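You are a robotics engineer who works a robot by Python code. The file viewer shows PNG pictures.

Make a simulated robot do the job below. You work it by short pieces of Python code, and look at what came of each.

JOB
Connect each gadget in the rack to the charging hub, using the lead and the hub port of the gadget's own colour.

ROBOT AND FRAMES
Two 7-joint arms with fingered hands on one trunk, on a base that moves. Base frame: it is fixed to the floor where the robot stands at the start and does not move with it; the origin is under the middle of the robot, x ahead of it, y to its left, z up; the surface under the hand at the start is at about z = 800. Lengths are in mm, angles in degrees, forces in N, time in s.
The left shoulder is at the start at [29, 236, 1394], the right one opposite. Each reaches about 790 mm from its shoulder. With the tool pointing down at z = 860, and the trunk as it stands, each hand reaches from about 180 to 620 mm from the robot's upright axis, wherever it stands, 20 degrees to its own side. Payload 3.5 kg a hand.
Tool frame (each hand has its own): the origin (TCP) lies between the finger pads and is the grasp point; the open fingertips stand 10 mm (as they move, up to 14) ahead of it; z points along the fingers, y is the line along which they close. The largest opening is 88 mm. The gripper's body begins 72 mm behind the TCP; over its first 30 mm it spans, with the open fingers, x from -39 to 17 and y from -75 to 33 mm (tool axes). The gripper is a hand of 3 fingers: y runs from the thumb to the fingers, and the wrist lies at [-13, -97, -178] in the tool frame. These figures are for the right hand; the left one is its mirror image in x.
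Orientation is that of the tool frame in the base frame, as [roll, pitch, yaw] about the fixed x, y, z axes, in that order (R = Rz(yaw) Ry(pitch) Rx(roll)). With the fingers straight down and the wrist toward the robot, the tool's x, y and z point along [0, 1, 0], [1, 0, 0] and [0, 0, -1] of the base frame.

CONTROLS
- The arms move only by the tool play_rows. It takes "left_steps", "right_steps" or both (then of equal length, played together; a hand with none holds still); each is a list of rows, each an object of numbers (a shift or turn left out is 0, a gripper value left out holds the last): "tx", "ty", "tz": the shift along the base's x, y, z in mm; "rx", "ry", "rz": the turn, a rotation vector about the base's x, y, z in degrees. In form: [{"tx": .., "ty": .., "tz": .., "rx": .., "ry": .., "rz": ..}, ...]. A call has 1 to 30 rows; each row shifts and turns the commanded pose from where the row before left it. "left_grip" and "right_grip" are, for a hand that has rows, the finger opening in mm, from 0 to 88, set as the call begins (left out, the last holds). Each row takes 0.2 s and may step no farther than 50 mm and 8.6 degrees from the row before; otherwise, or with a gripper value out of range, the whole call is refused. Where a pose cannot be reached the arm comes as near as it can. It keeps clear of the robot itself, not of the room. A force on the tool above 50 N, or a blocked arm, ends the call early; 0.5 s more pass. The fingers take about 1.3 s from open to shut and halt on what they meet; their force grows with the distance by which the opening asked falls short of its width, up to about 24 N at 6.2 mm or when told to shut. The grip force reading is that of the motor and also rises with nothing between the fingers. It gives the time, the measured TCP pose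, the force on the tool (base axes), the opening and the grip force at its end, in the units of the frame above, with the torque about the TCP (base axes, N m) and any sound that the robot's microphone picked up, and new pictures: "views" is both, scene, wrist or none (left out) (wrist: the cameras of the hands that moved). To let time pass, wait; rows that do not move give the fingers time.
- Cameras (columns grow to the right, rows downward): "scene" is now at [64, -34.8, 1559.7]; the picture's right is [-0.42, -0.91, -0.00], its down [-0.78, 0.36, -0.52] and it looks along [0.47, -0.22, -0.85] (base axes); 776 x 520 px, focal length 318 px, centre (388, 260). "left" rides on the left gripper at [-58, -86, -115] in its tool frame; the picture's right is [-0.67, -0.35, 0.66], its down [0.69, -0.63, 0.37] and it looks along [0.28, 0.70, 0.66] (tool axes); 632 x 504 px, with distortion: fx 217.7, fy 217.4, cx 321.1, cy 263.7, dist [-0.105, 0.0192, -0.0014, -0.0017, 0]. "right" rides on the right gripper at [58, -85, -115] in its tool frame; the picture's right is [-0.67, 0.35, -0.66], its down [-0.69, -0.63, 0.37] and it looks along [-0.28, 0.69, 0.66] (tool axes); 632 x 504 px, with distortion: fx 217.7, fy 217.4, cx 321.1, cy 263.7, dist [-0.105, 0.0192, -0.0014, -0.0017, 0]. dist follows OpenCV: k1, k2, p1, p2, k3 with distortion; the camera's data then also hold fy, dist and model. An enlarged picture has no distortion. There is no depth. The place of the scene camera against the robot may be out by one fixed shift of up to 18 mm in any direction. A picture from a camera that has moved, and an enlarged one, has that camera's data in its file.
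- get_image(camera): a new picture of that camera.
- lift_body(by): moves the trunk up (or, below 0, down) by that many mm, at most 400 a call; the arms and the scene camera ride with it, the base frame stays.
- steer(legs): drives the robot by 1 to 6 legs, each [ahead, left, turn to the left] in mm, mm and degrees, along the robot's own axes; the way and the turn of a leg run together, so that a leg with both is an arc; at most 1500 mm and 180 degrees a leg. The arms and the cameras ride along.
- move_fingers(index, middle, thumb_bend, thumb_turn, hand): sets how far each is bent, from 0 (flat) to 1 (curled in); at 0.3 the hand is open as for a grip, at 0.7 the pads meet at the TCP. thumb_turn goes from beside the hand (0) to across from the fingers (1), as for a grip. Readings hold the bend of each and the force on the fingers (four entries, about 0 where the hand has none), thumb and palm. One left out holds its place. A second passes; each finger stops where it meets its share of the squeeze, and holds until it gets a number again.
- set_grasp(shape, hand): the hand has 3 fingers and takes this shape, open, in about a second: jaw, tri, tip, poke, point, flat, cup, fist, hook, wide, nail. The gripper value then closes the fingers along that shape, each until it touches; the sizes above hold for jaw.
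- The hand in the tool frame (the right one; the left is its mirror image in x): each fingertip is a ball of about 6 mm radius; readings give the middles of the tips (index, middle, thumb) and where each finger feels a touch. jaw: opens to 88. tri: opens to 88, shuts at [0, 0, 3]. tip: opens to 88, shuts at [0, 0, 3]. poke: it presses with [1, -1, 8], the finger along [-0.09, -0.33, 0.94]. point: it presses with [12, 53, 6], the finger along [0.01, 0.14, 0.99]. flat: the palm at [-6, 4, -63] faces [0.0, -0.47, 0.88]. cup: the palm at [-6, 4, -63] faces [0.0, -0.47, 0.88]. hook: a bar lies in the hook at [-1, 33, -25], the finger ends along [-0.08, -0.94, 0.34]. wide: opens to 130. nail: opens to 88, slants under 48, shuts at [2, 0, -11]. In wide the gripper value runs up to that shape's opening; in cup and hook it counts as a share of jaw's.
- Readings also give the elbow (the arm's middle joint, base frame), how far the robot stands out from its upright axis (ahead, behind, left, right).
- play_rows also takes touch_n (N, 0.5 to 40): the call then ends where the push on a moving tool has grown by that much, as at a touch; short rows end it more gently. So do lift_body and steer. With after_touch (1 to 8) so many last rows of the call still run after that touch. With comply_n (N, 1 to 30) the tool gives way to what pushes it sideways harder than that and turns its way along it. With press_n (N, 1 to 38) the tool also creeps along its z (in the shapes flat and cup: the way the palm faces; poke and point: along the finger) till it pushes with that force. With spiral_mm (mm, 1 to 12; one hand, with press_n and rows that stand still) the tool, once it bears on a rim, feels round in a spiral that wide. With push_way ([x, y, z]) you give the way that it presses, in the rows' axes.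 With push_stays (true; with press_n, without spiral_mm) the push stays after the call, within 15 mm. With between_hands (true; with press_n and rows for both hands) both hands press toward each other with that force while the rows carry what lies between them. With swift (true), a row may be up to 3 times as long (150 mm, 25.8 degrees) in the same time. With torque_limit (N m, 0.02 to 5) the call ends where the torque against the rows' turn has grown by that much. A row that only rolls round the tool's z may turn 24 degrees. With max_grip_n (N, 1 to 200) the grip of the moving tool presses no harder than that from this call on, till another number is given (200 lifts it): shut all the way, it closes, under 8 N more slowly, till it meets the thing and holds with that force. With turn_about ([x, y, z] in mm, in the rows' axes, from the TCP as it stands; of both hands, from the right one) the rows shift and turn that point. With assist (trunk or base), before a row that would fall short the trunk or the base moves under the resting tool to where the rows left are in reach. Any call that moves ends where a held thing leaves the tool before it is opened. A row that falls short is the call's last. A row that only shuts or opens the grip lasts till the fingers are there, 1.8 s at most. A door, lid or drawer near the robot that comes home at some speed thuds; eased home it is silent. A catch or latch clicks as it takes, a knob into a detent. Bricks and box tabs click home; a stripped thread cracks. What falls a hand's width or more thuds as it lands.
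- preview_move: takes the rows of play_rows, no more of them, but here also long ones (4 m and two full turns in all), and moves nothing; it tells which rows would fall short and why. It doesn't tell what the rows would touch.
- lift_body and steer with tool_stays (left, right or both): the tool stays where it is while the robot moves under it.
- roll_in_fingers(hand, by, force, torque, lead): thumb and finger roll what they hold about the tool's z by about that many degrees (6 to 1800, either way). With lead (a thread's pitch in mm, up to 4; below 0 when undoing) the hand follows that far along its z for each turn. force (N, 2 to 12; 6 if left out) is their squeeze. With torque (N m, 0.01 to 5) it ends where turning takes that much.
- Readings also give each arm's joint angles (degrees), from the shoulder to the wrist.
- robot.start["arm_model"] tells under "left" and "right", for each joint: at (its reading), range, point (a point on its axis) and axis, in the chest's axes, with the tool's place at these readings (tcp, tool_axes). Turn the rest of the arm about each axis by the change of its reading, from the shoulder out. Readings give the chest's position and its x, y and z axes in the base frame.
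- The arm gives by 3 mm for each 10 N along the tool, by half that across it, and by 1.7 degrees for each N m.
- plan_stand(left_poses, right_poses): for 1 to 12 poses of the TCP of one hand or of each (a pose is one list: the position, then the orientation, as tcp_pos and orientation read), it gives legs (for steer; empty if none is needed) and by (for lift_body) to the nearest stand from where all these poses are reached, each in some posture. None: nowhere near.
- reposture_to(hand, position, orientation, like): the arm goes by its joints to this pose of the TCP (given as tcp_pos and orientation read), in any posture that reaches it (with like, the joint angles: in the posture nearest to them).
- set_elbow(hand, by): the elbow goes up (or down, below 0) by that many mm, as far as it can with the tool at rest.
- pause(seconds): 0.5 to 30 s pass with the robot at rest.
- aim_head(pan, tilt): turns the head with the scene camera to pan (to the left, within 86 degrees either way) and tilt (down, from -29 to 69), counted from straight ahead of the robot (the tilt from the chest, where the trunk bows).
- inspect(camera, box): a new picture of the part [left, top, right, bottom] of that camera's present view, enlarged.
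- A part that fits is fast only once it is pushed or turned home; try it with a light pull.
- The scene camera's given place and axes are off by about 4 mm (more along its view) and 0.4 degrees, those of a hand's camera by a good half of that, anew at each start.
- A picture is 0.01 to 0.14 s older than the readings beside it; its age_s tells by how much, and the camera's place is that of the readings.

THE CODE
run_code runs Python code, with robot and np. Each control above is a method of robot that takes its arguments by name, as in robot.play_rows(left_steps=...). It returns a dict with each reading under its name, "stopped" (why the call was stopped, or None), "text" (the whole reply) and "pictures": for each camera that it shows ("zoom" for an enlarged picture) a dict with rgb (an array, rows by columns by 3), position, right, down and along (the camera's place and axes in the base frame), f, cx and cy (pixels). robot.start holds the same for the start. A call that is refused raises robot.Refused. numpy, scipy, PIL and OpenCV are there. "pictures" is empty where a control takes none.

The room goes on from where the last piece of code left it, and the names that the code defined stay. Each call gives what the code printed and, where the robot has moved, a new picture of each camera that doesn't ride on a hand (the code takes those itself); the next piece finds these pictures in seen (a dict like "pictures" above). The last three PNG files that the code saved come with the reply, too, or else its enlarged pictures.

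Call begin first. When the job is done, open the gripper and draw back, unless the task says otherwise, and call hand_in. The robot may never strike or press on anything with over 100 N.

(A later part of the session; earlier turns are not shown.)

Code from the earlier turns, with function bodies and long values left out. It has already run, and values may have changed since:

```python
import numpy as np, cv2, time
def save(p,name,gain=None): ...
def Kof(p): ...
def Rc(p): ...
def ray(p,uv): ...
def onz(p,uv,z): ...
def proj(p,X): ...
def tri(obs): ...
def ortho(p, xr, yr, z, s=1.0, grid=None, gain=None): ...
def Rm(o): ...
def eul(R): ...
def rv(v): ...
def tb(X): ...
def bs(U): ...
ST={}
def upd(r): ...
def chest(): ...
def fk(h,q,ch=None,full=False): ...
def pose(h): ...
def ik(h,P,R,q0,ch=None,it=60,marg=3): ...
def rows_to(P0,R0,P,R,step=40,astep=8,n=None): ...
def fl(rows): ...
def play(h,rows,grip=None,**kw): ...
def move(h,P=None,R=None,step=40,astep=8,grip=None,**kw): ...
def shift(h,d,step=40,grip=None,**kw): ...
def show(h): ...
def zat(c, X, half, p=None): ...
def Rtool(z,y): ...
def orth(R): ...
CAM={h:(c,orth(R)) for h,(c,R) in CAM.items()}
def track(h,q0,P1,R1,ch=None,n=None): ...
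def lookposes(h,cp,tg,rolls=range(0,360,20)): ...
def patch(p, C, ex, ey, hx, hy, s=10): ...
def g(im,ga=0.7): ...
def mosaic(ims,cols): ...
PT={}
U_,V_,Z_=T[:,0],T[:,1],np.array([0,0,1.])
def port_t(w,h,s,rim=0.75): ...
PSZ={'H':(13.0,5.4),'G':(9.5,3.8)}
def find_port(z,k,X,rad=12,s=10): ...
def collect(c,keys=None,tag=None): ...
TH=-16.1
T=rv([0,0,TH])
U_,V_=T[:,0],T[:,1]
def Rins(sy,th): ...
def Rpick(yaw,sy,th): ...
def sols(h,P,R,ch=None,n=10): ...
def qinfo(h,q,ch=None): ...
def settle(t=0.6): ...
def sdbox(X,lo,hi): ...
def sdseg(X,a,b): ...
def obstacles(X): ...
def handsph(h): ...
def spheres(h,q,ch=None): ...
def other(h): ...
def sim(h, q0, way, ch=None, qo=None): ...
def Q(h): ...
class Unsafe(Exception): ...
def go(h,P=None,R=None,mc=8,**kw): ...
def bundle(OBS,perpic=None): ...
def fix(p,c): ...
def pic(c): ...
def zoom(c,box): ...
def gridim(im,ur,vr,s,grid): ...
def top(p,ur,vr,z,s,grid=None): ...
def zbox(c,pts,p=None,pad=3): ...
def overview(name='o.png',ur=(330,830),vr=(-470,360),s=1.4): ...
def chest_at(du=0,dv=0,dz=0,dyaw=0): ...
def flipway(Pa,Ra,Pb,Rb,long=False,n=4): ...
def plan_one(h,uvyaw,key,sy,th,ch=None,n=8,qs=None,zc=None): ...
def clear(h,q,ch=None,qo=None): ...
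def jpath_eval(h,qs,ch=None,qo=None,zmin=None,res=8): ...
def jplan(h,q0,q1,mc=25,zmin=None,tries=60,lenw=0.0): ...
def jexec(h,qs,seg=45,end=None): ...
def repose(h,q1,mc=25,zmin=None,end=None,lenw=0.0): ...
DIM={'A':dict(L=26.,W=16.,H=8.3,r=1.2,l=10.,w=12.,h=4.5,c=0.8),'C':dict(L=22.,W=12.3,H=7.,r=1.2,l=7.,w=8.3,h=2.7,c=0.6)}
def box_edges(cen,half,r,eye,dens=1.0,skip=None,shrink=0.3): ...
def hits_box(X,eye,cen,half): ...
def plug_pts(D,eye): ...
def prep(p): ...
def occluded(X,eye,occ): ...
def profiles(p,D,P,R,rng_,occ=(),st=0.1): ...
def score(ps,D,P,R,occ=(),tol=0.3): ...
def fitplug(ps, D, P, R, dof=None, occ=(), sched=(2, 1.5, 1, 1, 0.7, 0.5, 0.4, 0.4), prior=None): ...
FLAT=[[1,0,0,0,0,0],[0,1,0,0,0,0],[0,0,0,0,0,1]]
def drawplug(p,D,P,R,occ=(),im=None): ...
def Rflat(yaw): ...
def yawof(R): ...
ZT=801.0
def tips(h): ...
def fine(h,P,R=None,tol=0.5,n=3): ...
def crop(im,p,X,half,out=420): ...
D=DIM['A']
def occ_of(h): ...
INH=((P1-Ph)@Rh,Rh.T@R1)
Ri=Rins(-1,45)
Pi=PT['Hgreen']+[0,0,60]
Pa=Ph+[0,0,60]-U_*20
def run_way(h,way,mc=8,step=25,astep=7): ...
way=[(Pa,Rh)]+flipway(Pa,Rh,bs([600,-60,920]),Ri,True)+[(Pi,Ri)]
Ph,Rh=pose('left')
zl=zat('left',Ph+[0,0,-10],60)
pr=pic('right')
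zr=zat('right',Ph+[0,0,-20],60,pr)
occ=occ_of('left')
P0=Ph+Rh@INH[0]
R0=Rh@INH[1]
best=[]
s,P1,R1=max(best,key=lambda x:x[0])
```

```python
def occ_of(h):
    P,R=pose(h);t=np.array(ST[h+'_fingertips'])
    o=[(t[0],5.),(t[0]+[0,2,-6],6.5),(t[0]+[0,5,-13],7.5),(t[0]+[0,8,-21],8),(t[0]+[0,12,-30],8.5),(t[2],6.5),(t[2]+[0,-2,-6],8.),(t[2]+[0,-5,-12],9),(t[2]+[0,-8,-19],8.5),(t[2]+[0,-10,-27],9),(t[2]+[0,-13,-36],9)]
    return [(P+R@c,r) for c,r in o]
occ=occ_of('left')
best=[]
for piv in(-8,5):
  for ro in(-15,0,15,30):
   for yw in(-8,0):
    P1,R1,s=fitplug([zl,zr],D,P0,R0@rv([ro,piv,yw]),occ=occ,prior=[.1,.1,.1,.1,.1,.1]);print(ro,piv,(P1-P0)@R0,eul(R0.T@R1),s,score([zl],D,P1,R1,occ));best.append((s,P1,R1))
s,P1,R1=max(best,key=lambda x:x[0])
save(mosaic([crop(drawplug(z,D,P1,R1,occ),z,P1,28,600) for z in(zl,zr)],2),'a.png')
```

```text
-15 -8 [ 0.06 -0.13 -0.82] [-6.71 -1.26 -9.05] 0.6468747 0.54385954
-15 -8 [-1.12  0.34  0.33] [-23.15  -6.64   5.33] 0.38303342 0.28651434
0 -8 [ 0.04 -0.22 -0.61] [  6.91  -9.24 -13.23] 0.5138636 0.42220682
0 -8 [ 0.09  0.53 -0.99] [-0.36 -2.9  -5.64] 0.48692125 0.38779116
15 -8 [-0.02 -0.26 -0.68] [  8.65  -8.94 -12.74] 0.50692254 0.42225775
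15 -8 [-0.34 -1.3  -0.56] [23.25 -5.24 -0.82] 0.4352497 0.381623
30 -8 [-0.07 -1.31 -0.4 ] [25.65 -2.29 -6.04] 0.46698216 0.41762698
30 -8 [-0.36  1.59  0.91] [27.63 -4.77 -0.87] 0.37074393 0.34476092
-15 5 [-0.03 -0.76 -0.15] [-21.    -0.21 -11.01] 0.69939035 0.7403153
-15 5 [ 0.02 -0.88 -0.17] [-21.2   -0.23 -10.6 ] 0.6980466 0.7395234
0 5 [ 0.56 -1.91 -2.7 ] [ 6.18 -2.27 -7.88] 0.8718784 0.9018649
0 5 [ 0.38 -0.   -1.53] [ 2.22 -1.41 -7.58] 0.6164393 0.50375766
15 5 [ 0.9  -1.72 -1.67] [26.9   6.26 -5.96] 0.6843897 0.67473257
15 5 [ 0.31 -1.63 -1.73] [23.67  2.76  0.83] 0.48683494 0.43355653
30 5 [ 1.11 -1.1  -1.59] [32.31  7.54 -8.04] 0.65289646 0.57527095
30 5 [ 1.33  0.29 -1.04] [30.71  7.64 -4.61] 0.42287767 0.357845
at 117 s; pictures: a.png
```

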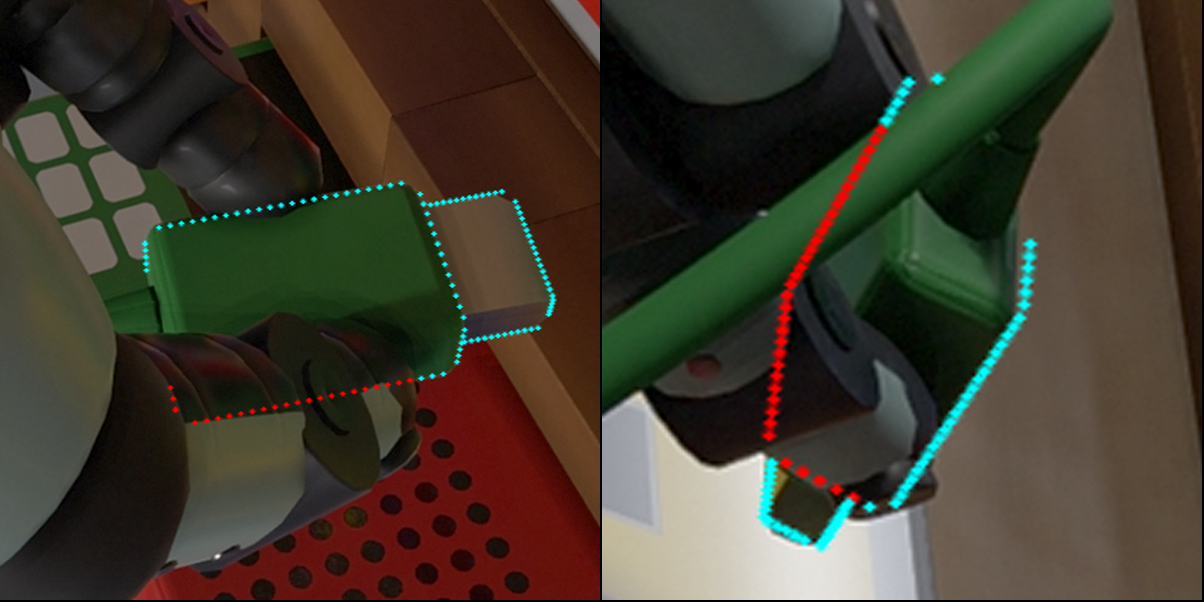

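```python
INH=((P1-Ph)@Rh,Rh.T@R1)
RPL=np.array([-Z_,-V_,-U_]).T
def tool_for(INH,D,tip,Rpl=RPL):
    R=Rpl@INH[1].T;c=np.array(tip)-Rpl[:,0]*(D['L']/2+D['l']);return c-R@INH[0],R
def refit(h,D,INH,cams,n=10,half=None,seed=0,sig=(0.8,0.8,1.2,6,5,4),prior=(.1,.1,.1,.15,.15,.15)):
    Ph,Rh=pose(h);P0=Ph+Rh@INH[0];R0=Rh@INH[1];occ=occ_of(h);zs=[]
    for c in cams:
        zs.append(zat(c,P0+R0[:,0]*10,65 if c=='scene' else 53))
    best=[];rg=np.random.default_rng(seed)
    for i in range(n):
        d=rg.normal(0,1,6)*sig*(i>0)
        P1,R1,s=fitplug(zs,D,P0+R0@d[:3],R0@rv(d[3:]),occ=occ,prior=prior,sched=(1.5,1,1,.7,.5,.4,.4) if i else (.7,.7,.5,.4,.4));best.append((s,P1,R1))
    best.sort(key=lambda x:-x[0]);s,P1,R1=best[0]
    P1,R1,s=fitplug(zs,D,P1,R1,occ=occ,prior=prior,sched=(.5,.4,.4,.3))
    print('fit',np.round([b[0] for b in best[:4]],2),'moved in hand',(P1-P0)@R0,eul(R0.T@R1).round(1))
    return ((P1-Ph)@Rh,Rh.T@R1),P1,R1,zs,occ
def port_now(zs,key):
    out=[]
    for z in zs:
        f=find_port(z,key,PT[key],rad=4)
        out.append(None if f is None or f[2]<0.7 else tb(f[0]-PT[key]).round(2))
    return out
def drawport(im,p,key,X=None):
    w,h=PSZ[key[0]];X=PT[key] if X is None else X
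    uv=proj(p,[X+a*V_*w/2+b*U_*h/2 for a,b in[(1,1),(1,-1),(-1,-1),(-1,1)]])
    cv2.polylines(im,[(uv*8).astype(np.int32)],True,(255,0,255),1,cv2.LINE_AA,3);return im
def showfit(zs,D,P1,R1,occ,key=None,name='a.png',half=30,out=480):
    ims=[]
    for z in zs:
        im=drawplug(z,D,P1,R1,occ)
        if key: drawport(im,z,key)
        ims.append(crop(im,z,P1+R1[:,0]*10,half,out))
    save(mosaic(ims,len(ims)),name)
Pt,Rt=tool_for(INH,D,PT['Hgreen']+[0,0,6])
go('left',Pt+[0,0,10],Rt,step=10,astep=3);settle();fine('left',Pt,Rt);show('left')
INH,P1,R1,zs,occ=refit('left',D,INH,['left','right'])
tip=P1+R1[:,0]*(D['L']/2+D['l']);print('tip-port',tb(tip-PT['Hgreen']),'ang',eul(RPL.T@R1),port_now(zs,'Hgreen'))
showfit(zs,D,P1,R1,occ,'Hgreen',out=600)
```

```text
left tb [651.59 -68.28 861.1 ] z [ 0.75 -0.03 -0.66] y [ 0.1  -0.98  0.16] F [0.9, 1.0, 0.7] w 11.4 ff [10.5, 0.0, 0.0, 0.0, 10.3, 0.1] q [ 42.  13. -54.  93.  17. -51.  -4.] elb [387. 292. 946.]
fit [0.88 0.88 0.88 0.88] moved in hand [-0.15  1.71  0.5 ] [-0.8  0.1 -0.4]
tip-port [ 0.19 -0.84  6.23] ang [-0.75  0.34 -0.4 ] [array([ 0.29, -0.21,  0.  ]), None]
at 123 s; pictures: scene, a.png
```

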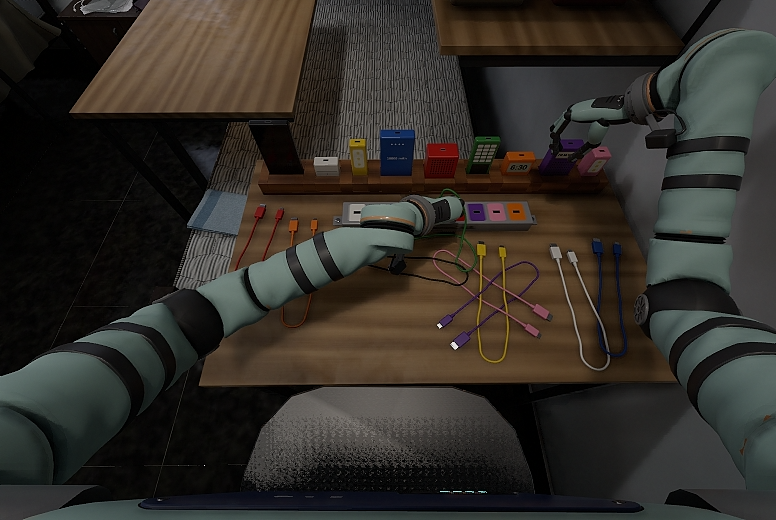

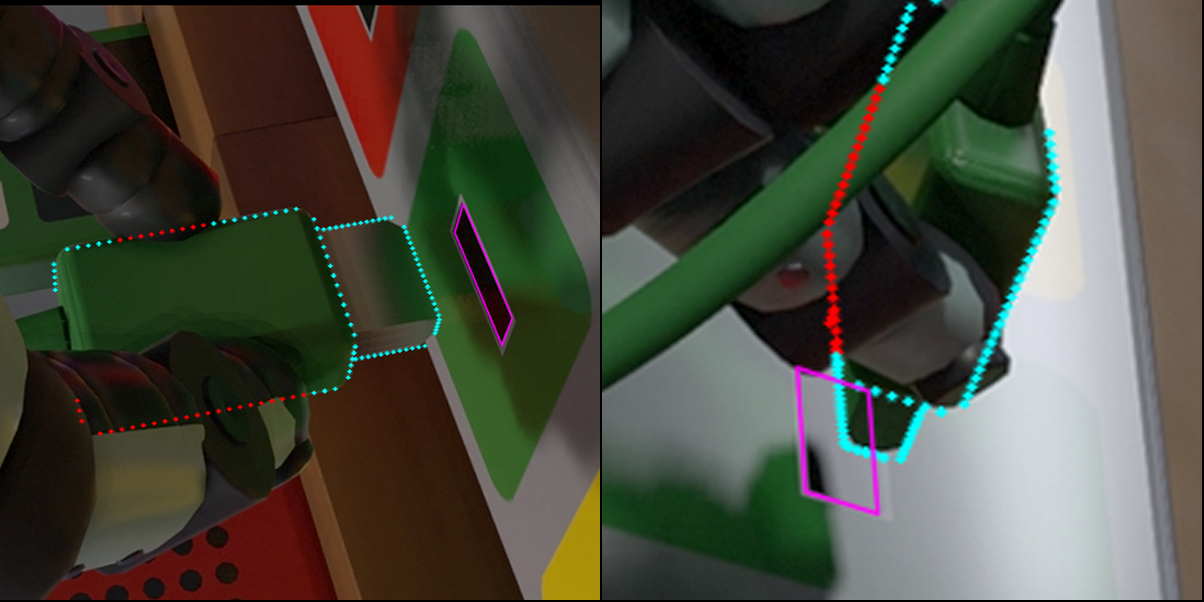

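```python
print(INH[0],ST['left_fingertips'],ST['left_touch'])
def tipnow(h,D,INH):
    Ph,Rh=pose(h);return Ph+Rh@(INH[0]+INH[1][:,0]*(D['L']/2+D['l']))
d=bs([0.1,0.5,-3]);play('left',[dict(tx=d[0]/2,ty=d[1]/2,tz=d[2]/2)]*2);settle(.5);print(tb(tipnow('left',D,INH)-PT['Hgreen']))
for i in range(3):
    r=play('left',[dict(tz=-1.0)]*3,touch_n=2.5);print(tb(tipnow('left',D,INH)-PT['Hgreen']),tb(r['left_ft_force']),r['left_width'],r['left_finger forces'])
    if r['stopped']: break
settle(.5);print(tb(tipnow('left',D,INH)-PT['Hgreen']),tb(ST['left_ft_force']))
INH2,P1,R1,zs,occ=refit('left',D,INH,['left','right'])
tip=P1+R1[:,0]*(D['L']/2+D['l']);print('tip-port',tb(tip-PT['Hgreen']),'ang',eul(RPL.T@R1))
showfit(zs,D,P1,R1,occ,'Hgreen',out=600)
```

```text
[1.83 0.54 5.  ] [[-1.8, 11.5, 3.4], [6.9, -1.5, -49.7], [0.9, -11.9, 1.8]] [[-1.5, 8.8, 2.7], None, [0.4, -8.6, 1.6]]
[-0.31 -1.3   4.13]
[-0.28 -0.65 -0.87] [-0.41  0.71  0.4 ] 11.4 [10.4, 0.0, 0.0, 0.0, 10.4, 0.0]
[-0.58 -1.05 -2.37] [ 0.39 -0.62  3.  ] 11.4 [10.8, 0.0, 0.0, 0.0, 10.3, 0.0]
STOP stopped in row 3 (left hand): the force on the tool changed by as much as was asked; the commanded pose now lies on the row's line, as far along as the tool got
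[-0.6  -1.42 -2.77] [-1.08 -0.21  1.4 ] 10.0 [19.9, 0.0, 0.0, 0.0, 20.4, 0.0]
[ 0.12 -0.69 -5.07] [-0.29  2.1   1.9 ]
fit [0.68 0.6  0.59 0.51] moved in hand [-2.94 -2.01 -0.63] [-2.5 -0.4  1.7]
tip-port [ 0.55  0.62 -2.1 ] ang [-3.21  0.02  0.9 ]
at 128 s; pictures: scene, a.png
```

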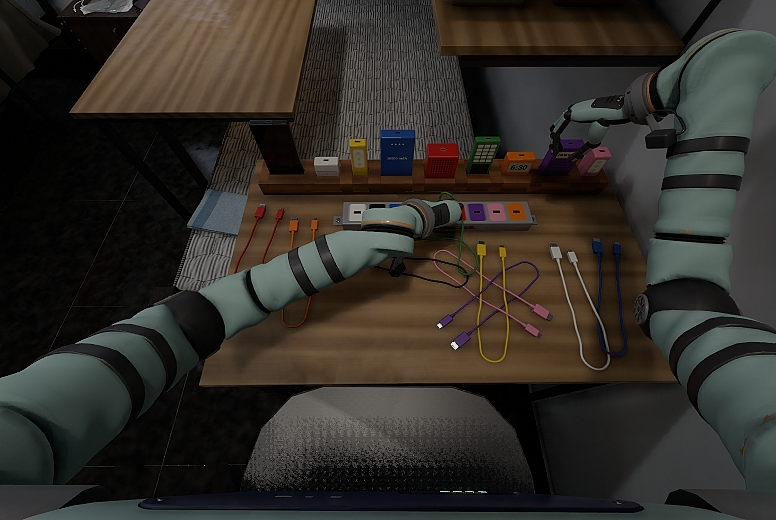

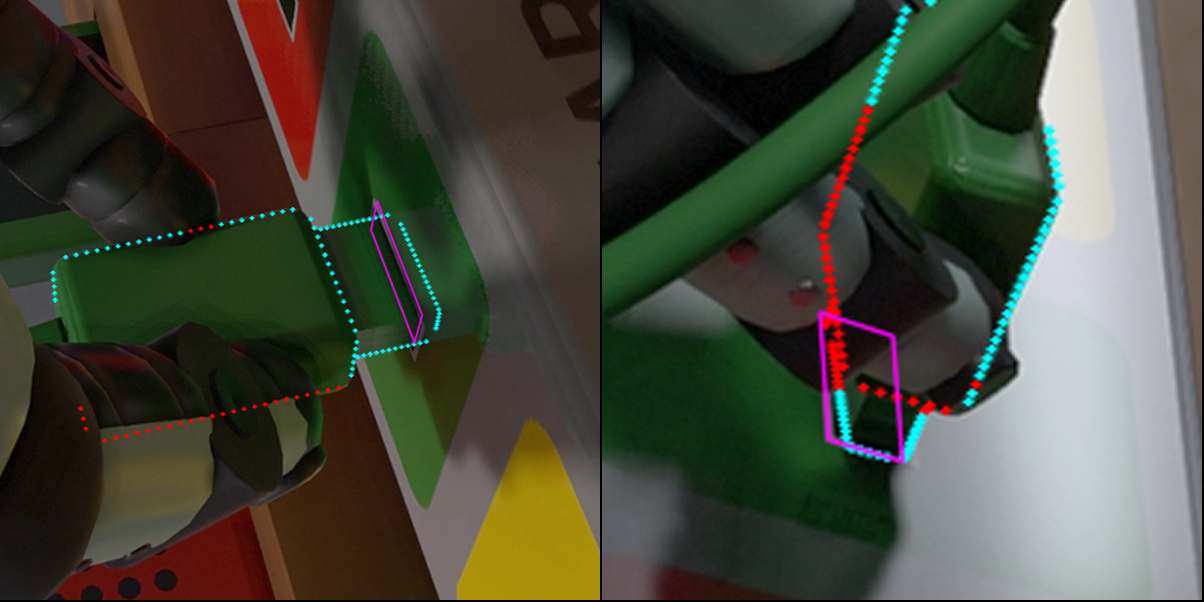

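```python
def snd(r):
    return [l for l in r['text'].split('\n') if 'sound' in l.lower() or 'click' in l.lower() or 'heard' in l.lower()]
for i in range(5):
    r=play('left',[dict(tz=-1.0)]*2+[{}]*2);print(tb(tipnow('left',D,INH)-PT['Hgreen']),tb(r['left_mean force']),r['left_width'],r['left_finger forces'],r['left_fingertips'][0],r['left_fingertips'][2],snd(r))
    if r['stopped'] or r['left_mean force'][2]>9 or snd(r): break
INH2,P1,R1,zs,occ=refit('left',D,INH2,['left','right'],n=16,sig=(3,.8,1,4,5,4))
tip=P1+R1[:,0]*(D['L']/2+D['l']);print('tip-port',tb(tip-PT['Hgreen']),'ang',eul(RPL.T@R1))
showfit(zs,D,P1,R1,occ,'Hgreen',out=600)
```

```text
[-0.56 -0.67 -5.06] [-1.08  0.73  3.65] 9.6 [22.3, 0.0, 0.1, 0.1, 22.9, 0.0] [-0.7, 10.7, 3.4] [3.8, -12.4, 2.2] []
[-1.14 -1.71 -6.47] [-1.19  0.17  4.95] 9.9 [22.9, 0.0, 0.0, 0.0, 23.0, 0.1] [-0.7, 10.7, 3.4] [4.9, -11.8, 2.4] []
[-0.47 -0.8  -7.37] [-1.11 -0.2   6.58] 9.8 [24.6, 0.0, 0.1, 0.1, 24.3, 0.1] [-0.7, 10.7, 3.4] [3.9, -11.0, 1.9] []
[-2.4  -2.38 -7.17] [-1.38  0.5   9.41] 9.3 [24.3, 0.1, 0.0, 0.0, 25.5, 0.0] [-0.7, 10.7, 3.4] [3.9, -11.0, 1.9] []
fit [0.67 0.61 0.56 0.56] moved in hand [ 1.94 -0.71 -1.19] [ 1.2  1.2 -3.2]
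tip-port [-0.44  0.94 -6.13] ang [-2.08  1.04 -2.34]
at 132 s; pictures: scene, a.png
```

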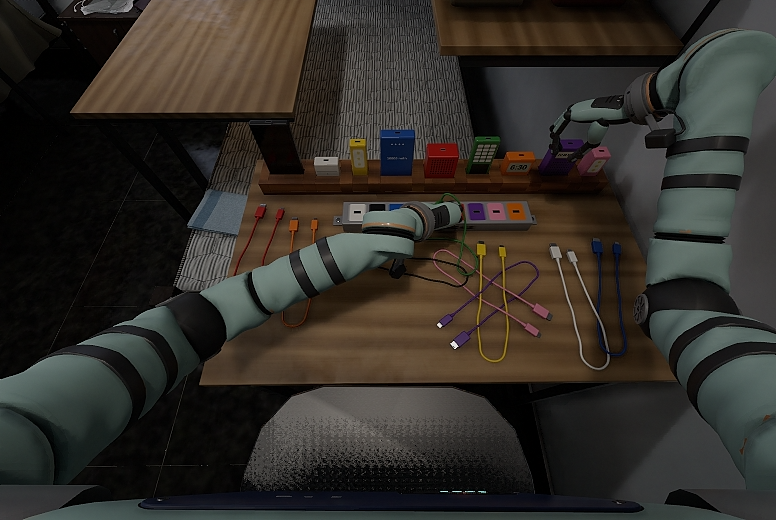

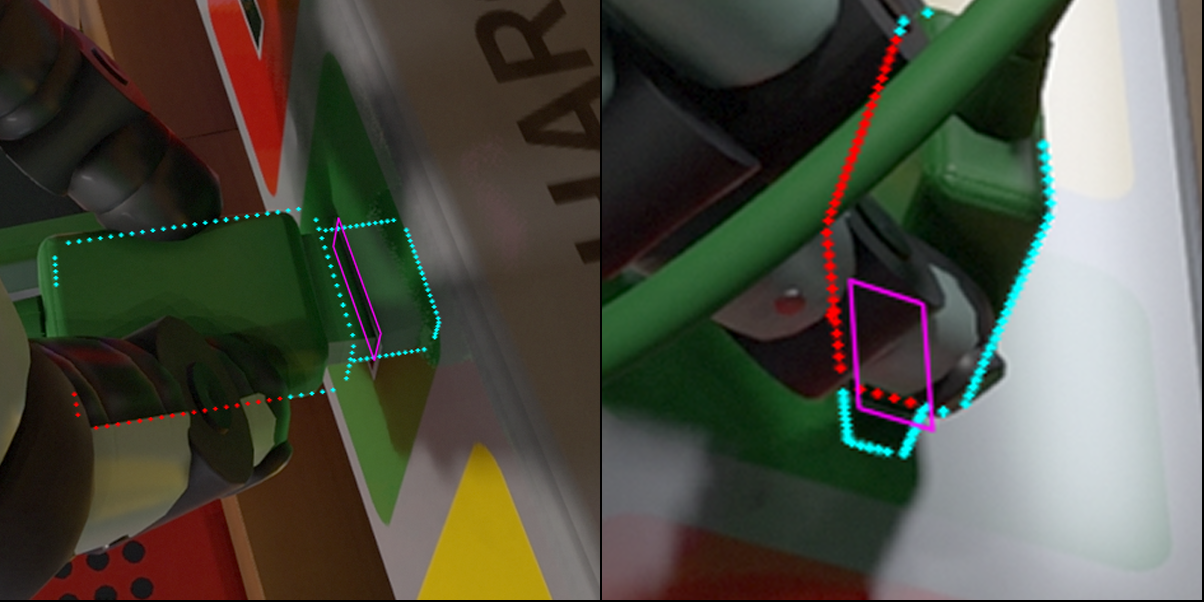

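```python
for i in range(4):
    F=np.array(r['left_mean force']);lat=np.clip(F[:2]*0.25,-0.5,0.5)
    r=play('left',[dict(tx=lat[0]/2,ty=lat[1]/2,tz=-1.0)]*2+[{}]*2);print(tb(tipnow('left',D,INH)-PT['Hgreen']),tb(r['left_mean force']),r['left_width'],r['left_finger forces'],r['left_fingertips'][0],r['left_fingertips'][2],snd(r))
    if r['stopped'] or r['left_mean force'][2]>15 or snd(r): break
def upright(z,X,half=30,s=9):
    d=np.array(X)-z['position'];d/=np.linalg.norm(d);ex=np.cross(d,Z_);ex/=np.linalg.norm(ex)
    return g(patch(z,X,ex,np.cross(d,ex),half,half,s),0.6)
def looks(cams,X,name='a.png',half=30,s=9):
    zs=[zat(c,X,65 if c=='scene' else 60) for c in cams];save(mosaic([upright(z,X,half,s) for z in zs],len(zs)),name);return zs
zs=looks(['left','right'],PT['Hgreen']+[0,0,12]);print(r['text'][-300:])
```

```text
[-1.23 -1.97 -8.66] [-1.65  0.87 11.1 ] 9.1 [23.3, 0.0, 0.0, 0.1, 25.5, 0.0] [1.0, 10.9, 4.0] [3.9, -11.0, 1.9] []
[ -0.98  -1.92 -11.27] [-0.97  1.45  9.96] 9.1 [23.0, 0.0, 0.1, 0.1, 25.0, 0.0] [1.0, 10.9, 4.0] [2.4, -11.0, 1.8] ['heard: snap']
t (down, up): [-255.0, 199.0]
robot x, y, heading: [144.8, -0.2, -16.9]
stands out: [600.0, 244.0, 321.0, 444.0]
chest position: [146.0, -3.8, 1179.8]
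chest axes: [[0.9508, -0.2905, -0.1076], [0.2922, 0.9563, 0.0005], [0.1028, -0.0319, 0.9942]]
head pan, tilt: [0.0, 55.0]
heard: snap
stops so far: 1
at 134 s; pictures: scene, a.png
```

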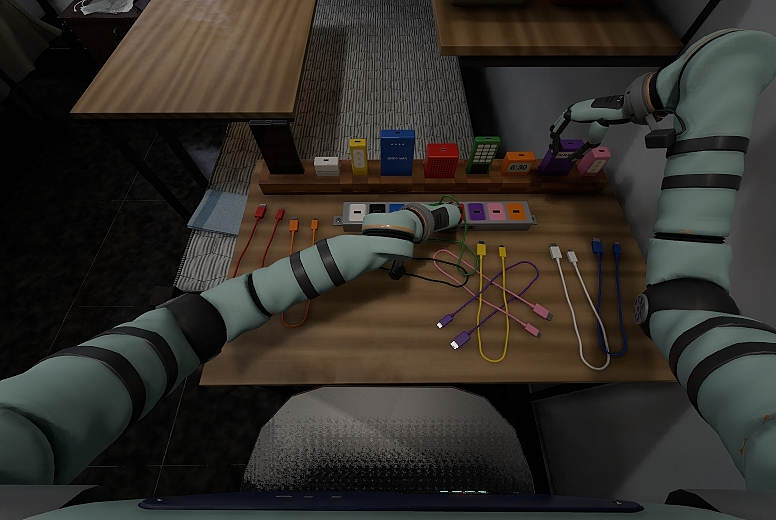

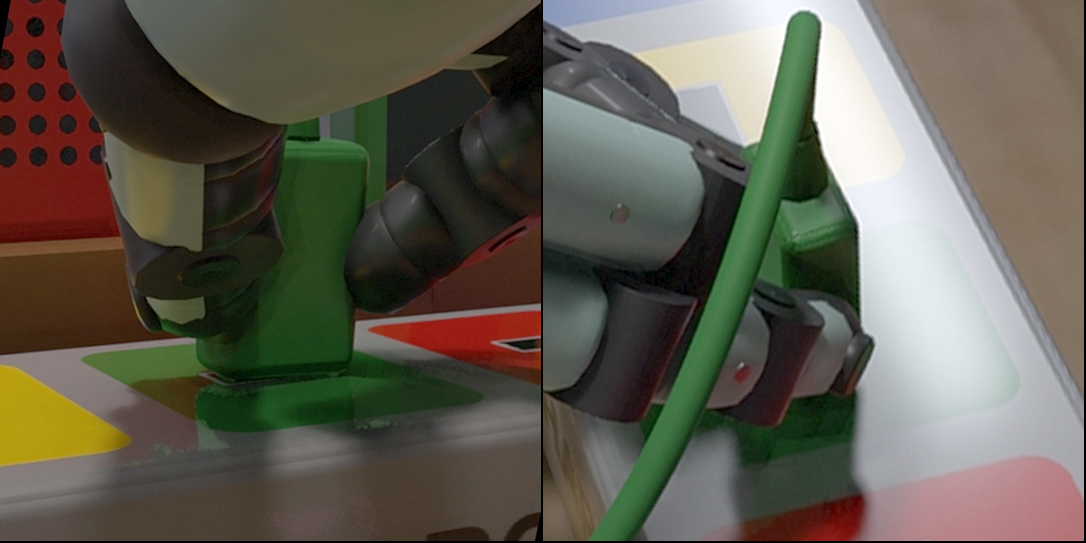

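```python
r=play('left',[dict(tz=-0.75)]*2+[{}]*2);print(tb(r['left_mean force']),snd(r))
zs=looks(['left'],PT['Hgreen']+[0,0,12],'a.png',20,12)
for i in range(6):
    r=play('left',[dict(tz=1.0)]*2+[{}]*2);print(tb(tipnow('left',D,INH)-PT['Hgreen']),tb(r['left_mean force']),r['left_width'],snd(r))
    if r['left_mean force'][2]<-1.5: break
zs=looks(['left'],PT['Hgreen']+[0,0,12],'b.png',20,12)
r=play('left',[dict(tz=-1.0)]+[{}]*2)
r=play('left',[{}]*3,grip=28);show('left')
Ph,Rh=pose('left');go('left',Ph-Rh[:,2]*60,step=12);settle()
zs=looks(['left','right'],PT['Hgreen']+[0,0,20],'c.png',60,4)
```

```text
[-0.88  1.57 12.02] []
[ -0.71  -1.61 -11.06] [-0.96  1.06  8.75] 9.1 []
[ -1.09  -0.1  -10.97] [-0.1   0.84  5.93] 9.2 []
[ -1.09   0.14 -10.48] [0.54 1.69 3.09] 9.3 []
[-0.21  0.31 -9.18] [0.42 2.01 0.39] 9.2 []
[ 0.07  0.09 -8.68] [ 0.7   2.02 -4.12] 8.9 []
left tb [651.47 -68.21 846.8 ] z [ 0.75 -0.03 -0.66] y [ 0.1  -0.98  0.15] F [0.6, 0.1, 0.0] w 28.3 ff [0.1, 0.1, 0.0, 0.0, 0.1, 0.1] q [ 42.  13. -54.  91.  15. -48.  -4.] elb [390. 291. 938.]
at 144 s; pictures: scene, a.png, b.png, c.png
```

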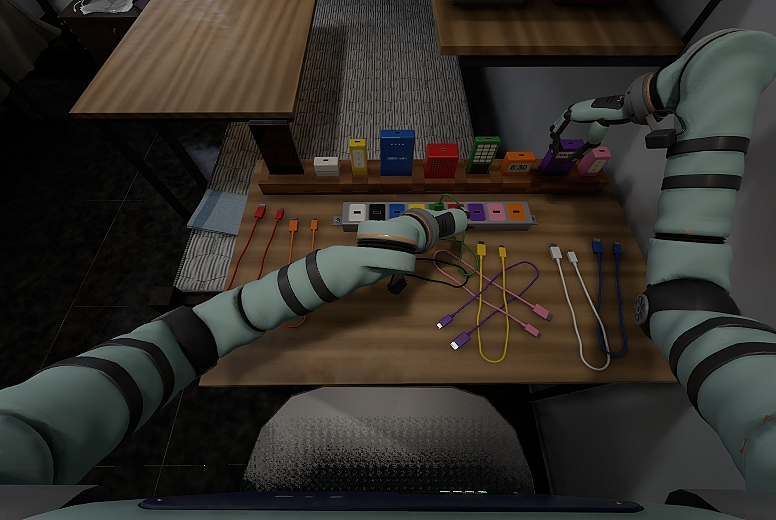

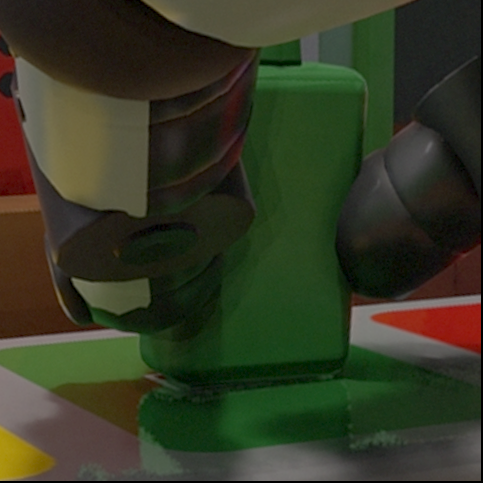

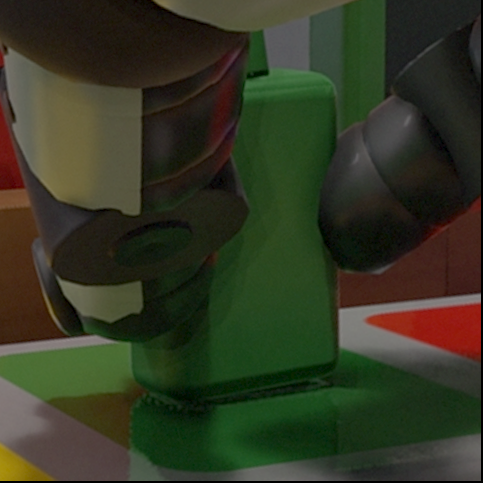

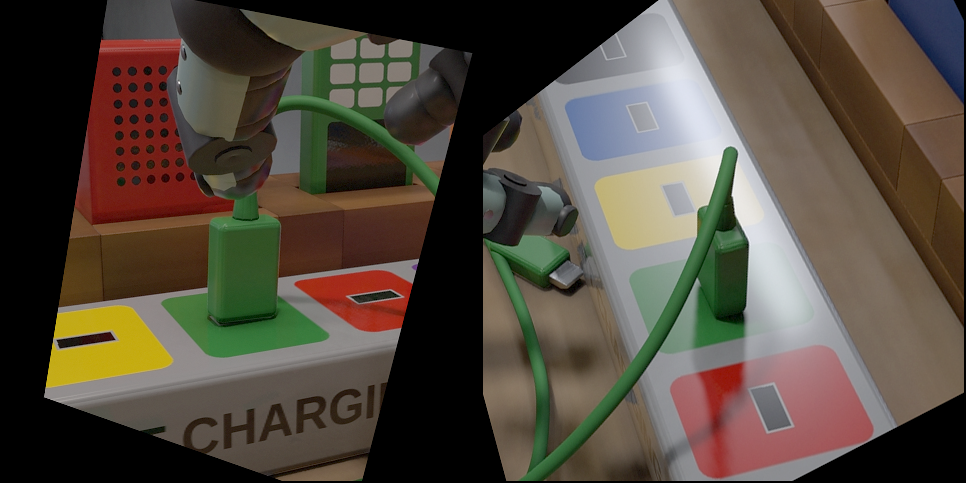

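```python
DONE=['Hgreen']
go('left',bs([600,200,960]),Rins(-1,20));settle();show('left')
def top(p,ur,vr,z,s,grid=None):
    ps=p if isinstance(p,list) else [p];im=None;C=bs([np.mean(ur),np.mean(vr),z]);hx,hy=(vr[1]-vr[0])/2,(ur[1]-ur[0])/2
    for p in ps:
        a=g(patch(p,C,-V_,-U_,hx,hy,s))
        if im is None: im=a
        else:
            m=patch(dict(p,rgb=np.full_like(p['rgb'],255)),C,-V_,-U_,hx,hy,s).min(2)>250
            m=cv2.erode(m.astype(np.uint8),np.ones((5,5),np.uint8))>0;im[m]=a[m]
    return gridim(im,ur,vr,s,grid) if grid else im
def area(ur,vr,s=3,c='scene',name='a.png',grid=20,z=805):
    zz=zbox(c,[bs([u,v,z]) for u in ur for v in vr]);save(top(zz,ur,vr,z,s,grid),name);return zz
area((380,720),(-270,150),2.6)
z=zat('right',bs([570,-50,810]),90);save(z,'b.png',0.7)
```

```text
left tb [598.81 199.69 958.9 ] z [ 0.34  0.   -0.94] y [ 0.01 -1.   -0.  ] F [0.5, -0.3, -0.4] w 28.0 ff [0.0, 0.0, 0.0, 0.1, 0.0, 0.0] q [ 44.  64. -36. 118. 102. -70. -23.] elb [ 363.  514. 1090.]
at 146 s; pictures: scene, a.png, b.png
```

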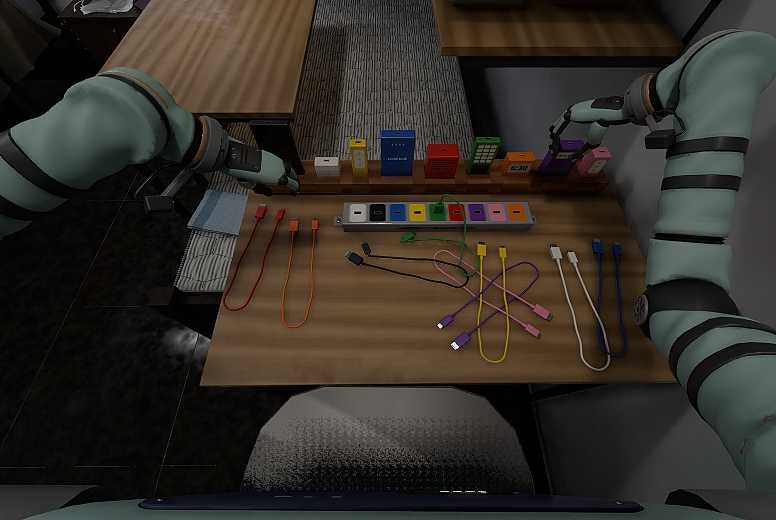

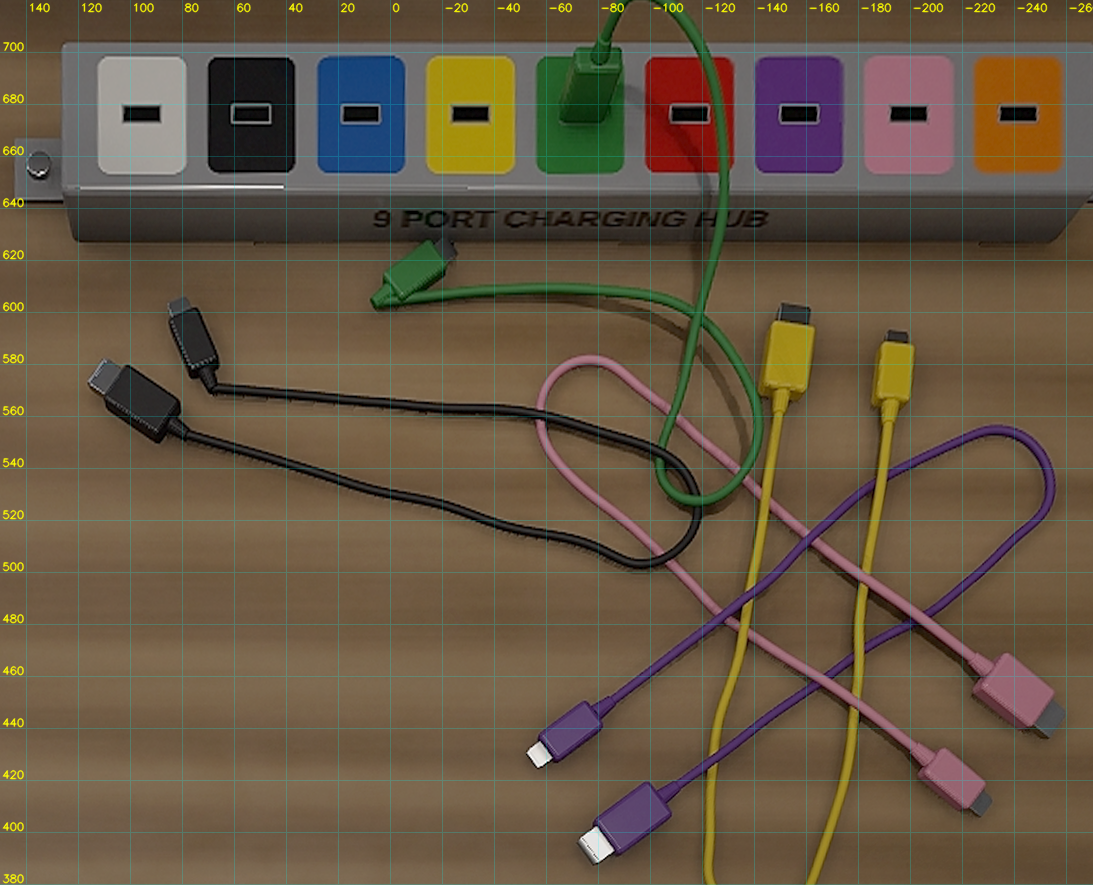

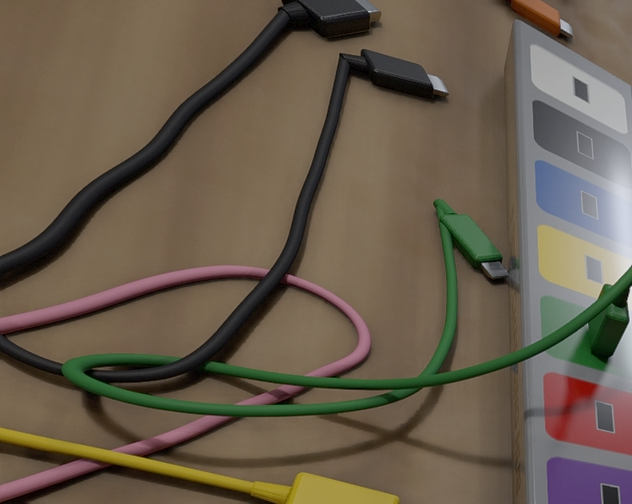

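```python
def dirv(yaw): return bs([np.cos(np.radians(yaw)),np.sin(np.radians(yaw)),0])
a=dirv(-52);w=np.cross(Z_,a)
Rd_=Rtool(np.sin(np.radians(20))*w-np.cos(np.radians(20))*Z_,a)
play('left',[{}]*3,grip=2)
go('left',bs([585,10,900]),Rd_);go('left',bs([590,10,850]),Rd_);settle();show('left')
D=DIM['C']
def findflat(kd,uvy,cams,n=12,sig=(2,2,6),h=None,dof=FLAT,name='a.png',out=420):
    D=DIM[kd];P0=bs([uvy[0],uvy[1],ZT+D['H']/2]);zs=[zat(c,P0,65 if c=='scene' else 53) for c in cams];occ=occ_of(h) if h else ()
    rg=np.random.default_rng(0);best=[]
    for i in range(n):
        d=rg.normal(0,1,3)*sig*(i>0)
        P1,R1,s=fitplug(zs,D,P0+bs([d[0],d[1],0]),Rflat(uvy[2]+d[2]),dof,occ);best.append((s,P1,R1))
    best.sort(key=lambda x:-x[0]);s,P1,R1=best[0]
    print('found',kd,tb(P1),eul(T.T@R1).round(1),np.round([b[0] for b in best[:4]],2))
    if name: showfit(zs,D,P1,R1,occ,name=name,out=out)
    return P1,R1
P1,R1=findflat('C',(614,-10,-52),['left','right','scene'],h='left',dof=None)
```

```text
move off by 3.4 mm 0.2 deg
left tb [590.17  11.83 848.  ] z [ 0.27  0.21 -0.94] y [ 0.61 -0.79 -0.  ] F [0.9, 0.1, 0.6] w 1.5 ff [0.0, 0.0, 0.0, 0.0, 0.0, 0.0] q [ 50.  24. -60. 108.  44. -90.  49.] elb [418. 335. 985.]
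found C [614.03 -10.17 804.7 ] [  0.2   0.3 -53.9] [0.45 0.45 0.45 0.45]
at 151 s; pictures: scene, a.png
```

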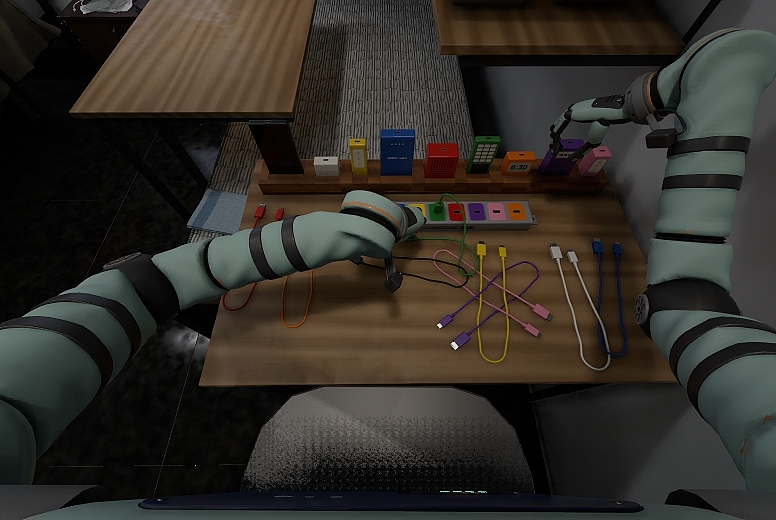

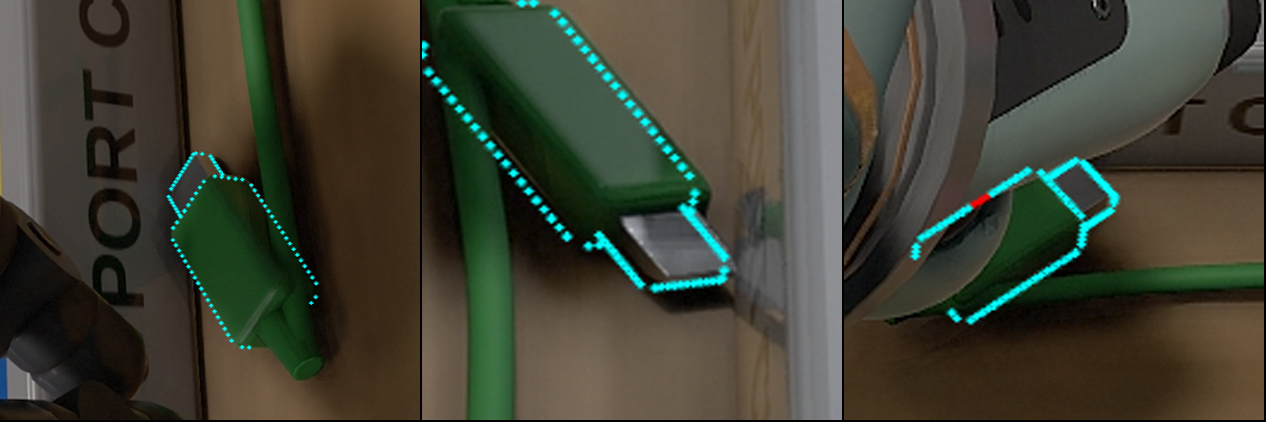

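```python
h='left'
t=np.array(ST['left_fingertips']);mid=(t[0]+t[2])/2;print(t)
tgt=P1+[0,0,4+6]-a*1
go(h,tgt+[0,0,20]-Rd_@mid,Rd_);settle(.5);fine(h,tgt+[0,0,5]-Rd_@mid,Rd_)
r=play(h,[dict(tz=-1.)]*9,touch_n=2);print(tips(h)@T)
d=-a*4
r=play(h,[{}]*2+[dict(tx=d[0],ty=d[1])]*8,press_n=2.5,push_way=[0,0,-1]);show(h)
z=zat(h,pose(h)[0],60);save(z,'a.png',0.7)
d=bs([-3,0.5,0])
r=play(h,[dict(tx=d[0],ty=d[1],rz=5.)]*10,press_n=2.5,push_way=[0,0,-1],turn_about=[float(x) for x in Rd_@mid]);show(h)
shift(h,[0,0,30],step=10);settle()
z=zat(h,pose(h)[0]+[0,0,-30],80);save(z,'b.png',0.7)
```

```text
[[ -0.4   6.7   3.2]
 [  8.3  -2.8 -39.8]
 [  0.4  -8.2   2.8]]
STOP stopped in row 6 (left hand): the force on the tool changed by as much as was asked; the commanded pose now lies on the row's line, as far along as the tool got
[[617.04 -16.06 815.06]
 [606.1  -12.49 858.45]
 [608.3   -3.98 815.69]]
left tb [592.8   13.52 817.5 ] z [ 0.27  0.21 -0.94] y [ 0.62 -0.78  0.  ] F [0.0, -0.2, -0.9] w 0.4 ff [0.0, 0.0, 0.1, 0.0, 0.1, 0.0] q [ 47.  23. -62. 104.  39. -85.  47.] elb [408. 337. 971.]
left tb [564.26  18.29 811.7 ] z [ 0.02  0.34 -0.94] y [ 1.   -0.03  0.  ] F [2.1, -0.3, 4.2] w 1.2 ff [0.1, 0.0, 0.0, 0.0, 0.0, 0.0] q [  32.   -4.  -48.   93.   21. -127.   88.] elb [329. 220. 911.]
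at 163 s; pictures: scene, a.png, b.png
```

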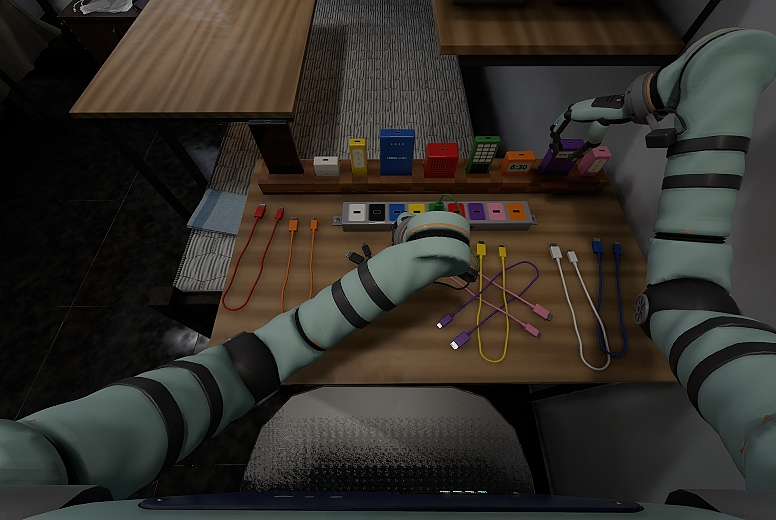

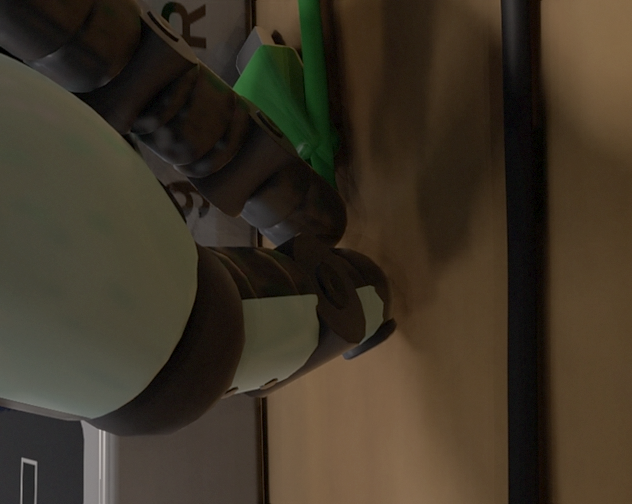

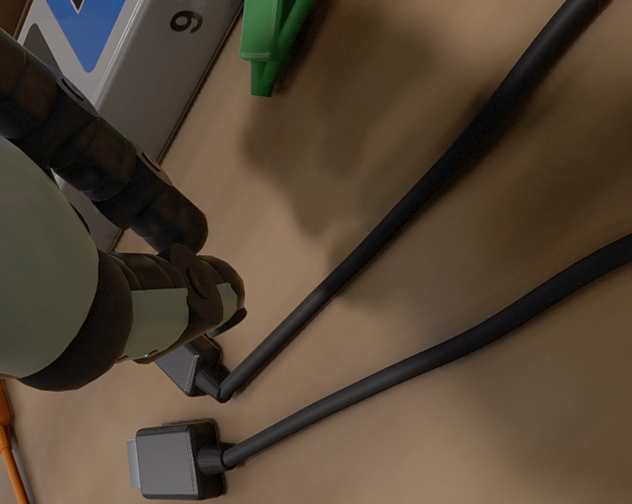

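```python
go('left',bs([570,60,880]),Rd_);settle()
P1,R1=findflat('C',(614,-10,-54),['left','right','scene'],h='left',sig=(3,3,8))
pl=(*tb(P1)[:2],yawof(R1))
for h,st in[('right',[(0,0,0,0),(0,0,80,0),(0,100,0,0),(0,100,80,0)]),('left',[(0,0,0,0),(0,-80,0,0),(0,-80,80,0),(-20,-40,0,-20)])]:
  for sy in(1,-1):
    for s_ in st:
        o=plan_one(h,pl,'Ggreen',sy,45,chest_at(*s_),n=6)
        if o: print(h,sy,s_,o[0])
```

```text
found C [614.79  -9.86 805.  ] [  0.    0.  -53.1] [0.55 0.55 0.52 0.52]
right 1 (0, 0, 0, 0) (np.float64(6.0), True, array([  40.,   16.,  -56.,  107.,   20., -112.,   48.]), array([  67.,   35.,  -64.,   86.,   61., -128., -153.]), (5.314676292963153, 'knuckle-hub'), (42.32211303252964, 'thumb-Ggreen'), 3)
right 1 (0, 0, 80, 0) (np.float64(6.0), True, array([ 23.,   4., -45.,  94.,  -8., -86.,  27.]), array([  68.,   32.,  -78.,   77.,   56., -113., -151.]), (5.321522610520265, 'knuckle-hub'), (37.52438437138292, 'fore-trunk'), 3)
right 1 (0, 100, 0, 0) (np.float64(6.0), True, array([ 17.,  11., -30., 117.,   6., -93.,   9.]), array([  59.,   48.,  -58.,   92.,   53., -116., -166.]), (5.316177574354342, 'knuckle-hub'), (18.625635238906867, 'elbow-rail'), 3)
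right 1 (0, 100, 80, 0) (15.315707538243057, True, array([ 26.,  28., -51., 106.,   6., -87.,  38.]), array([  70.,   47.,  -87.,   83.,   54.,  -99., -154.]), (5.315707538243057, 'knuckle-hub'), (42.32355183934399, 'thumb-Ggreen'), 18)
left 1 (0, 0, 0, 0) (13.799988032256856, False, array([ 24.,   3., -44., 105.,   1., -90., 133.]), array([ 92.,   2., -87.,  44.,  70., -27., -16.]), (3.7999880322568558, 'knuckle-hub'), (39.58611363775134, 'fore-trunk'), 24)
left 1 (0, -80, 0, 0) (np.float64(9.309611919826466), True, array([  69.,   40.,  -93.,  117.,   33.,  -97., -166.]), array([ 58.,  -3., -24.,  66.,  43., -63., -46.]), (3.797922199554442, 'knuckle-hub'), (42.32432907407149, 'thumb-Ggreen'), 5)
left 1 (0, -80, 80, 0) (13.801893129010871, True, array([  81.,   28., -119.,  104.,   30.,  -89., -143.]), array([ 61.,   4., -46.,  55.,  47., -40., -42.]), (3.801893129010871, 'knuckle-hub'), (42.3338938233752, 'thumb-Ggreen'), 25)
left 1 (-20, -40, 0, -20) (-21.32003807682186, True, array([  43.,   51.,  -69.,  125.,   31., -111., -169.]), array([ 46.,  -5.,   3.,  82.,  32., -76., -51.]), (3.794664768782109, 'knuckle-hub'), (-21.32003807682186, 'elbow-trunk'), 3)
at 166 s; pictures: scene, a.png
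```

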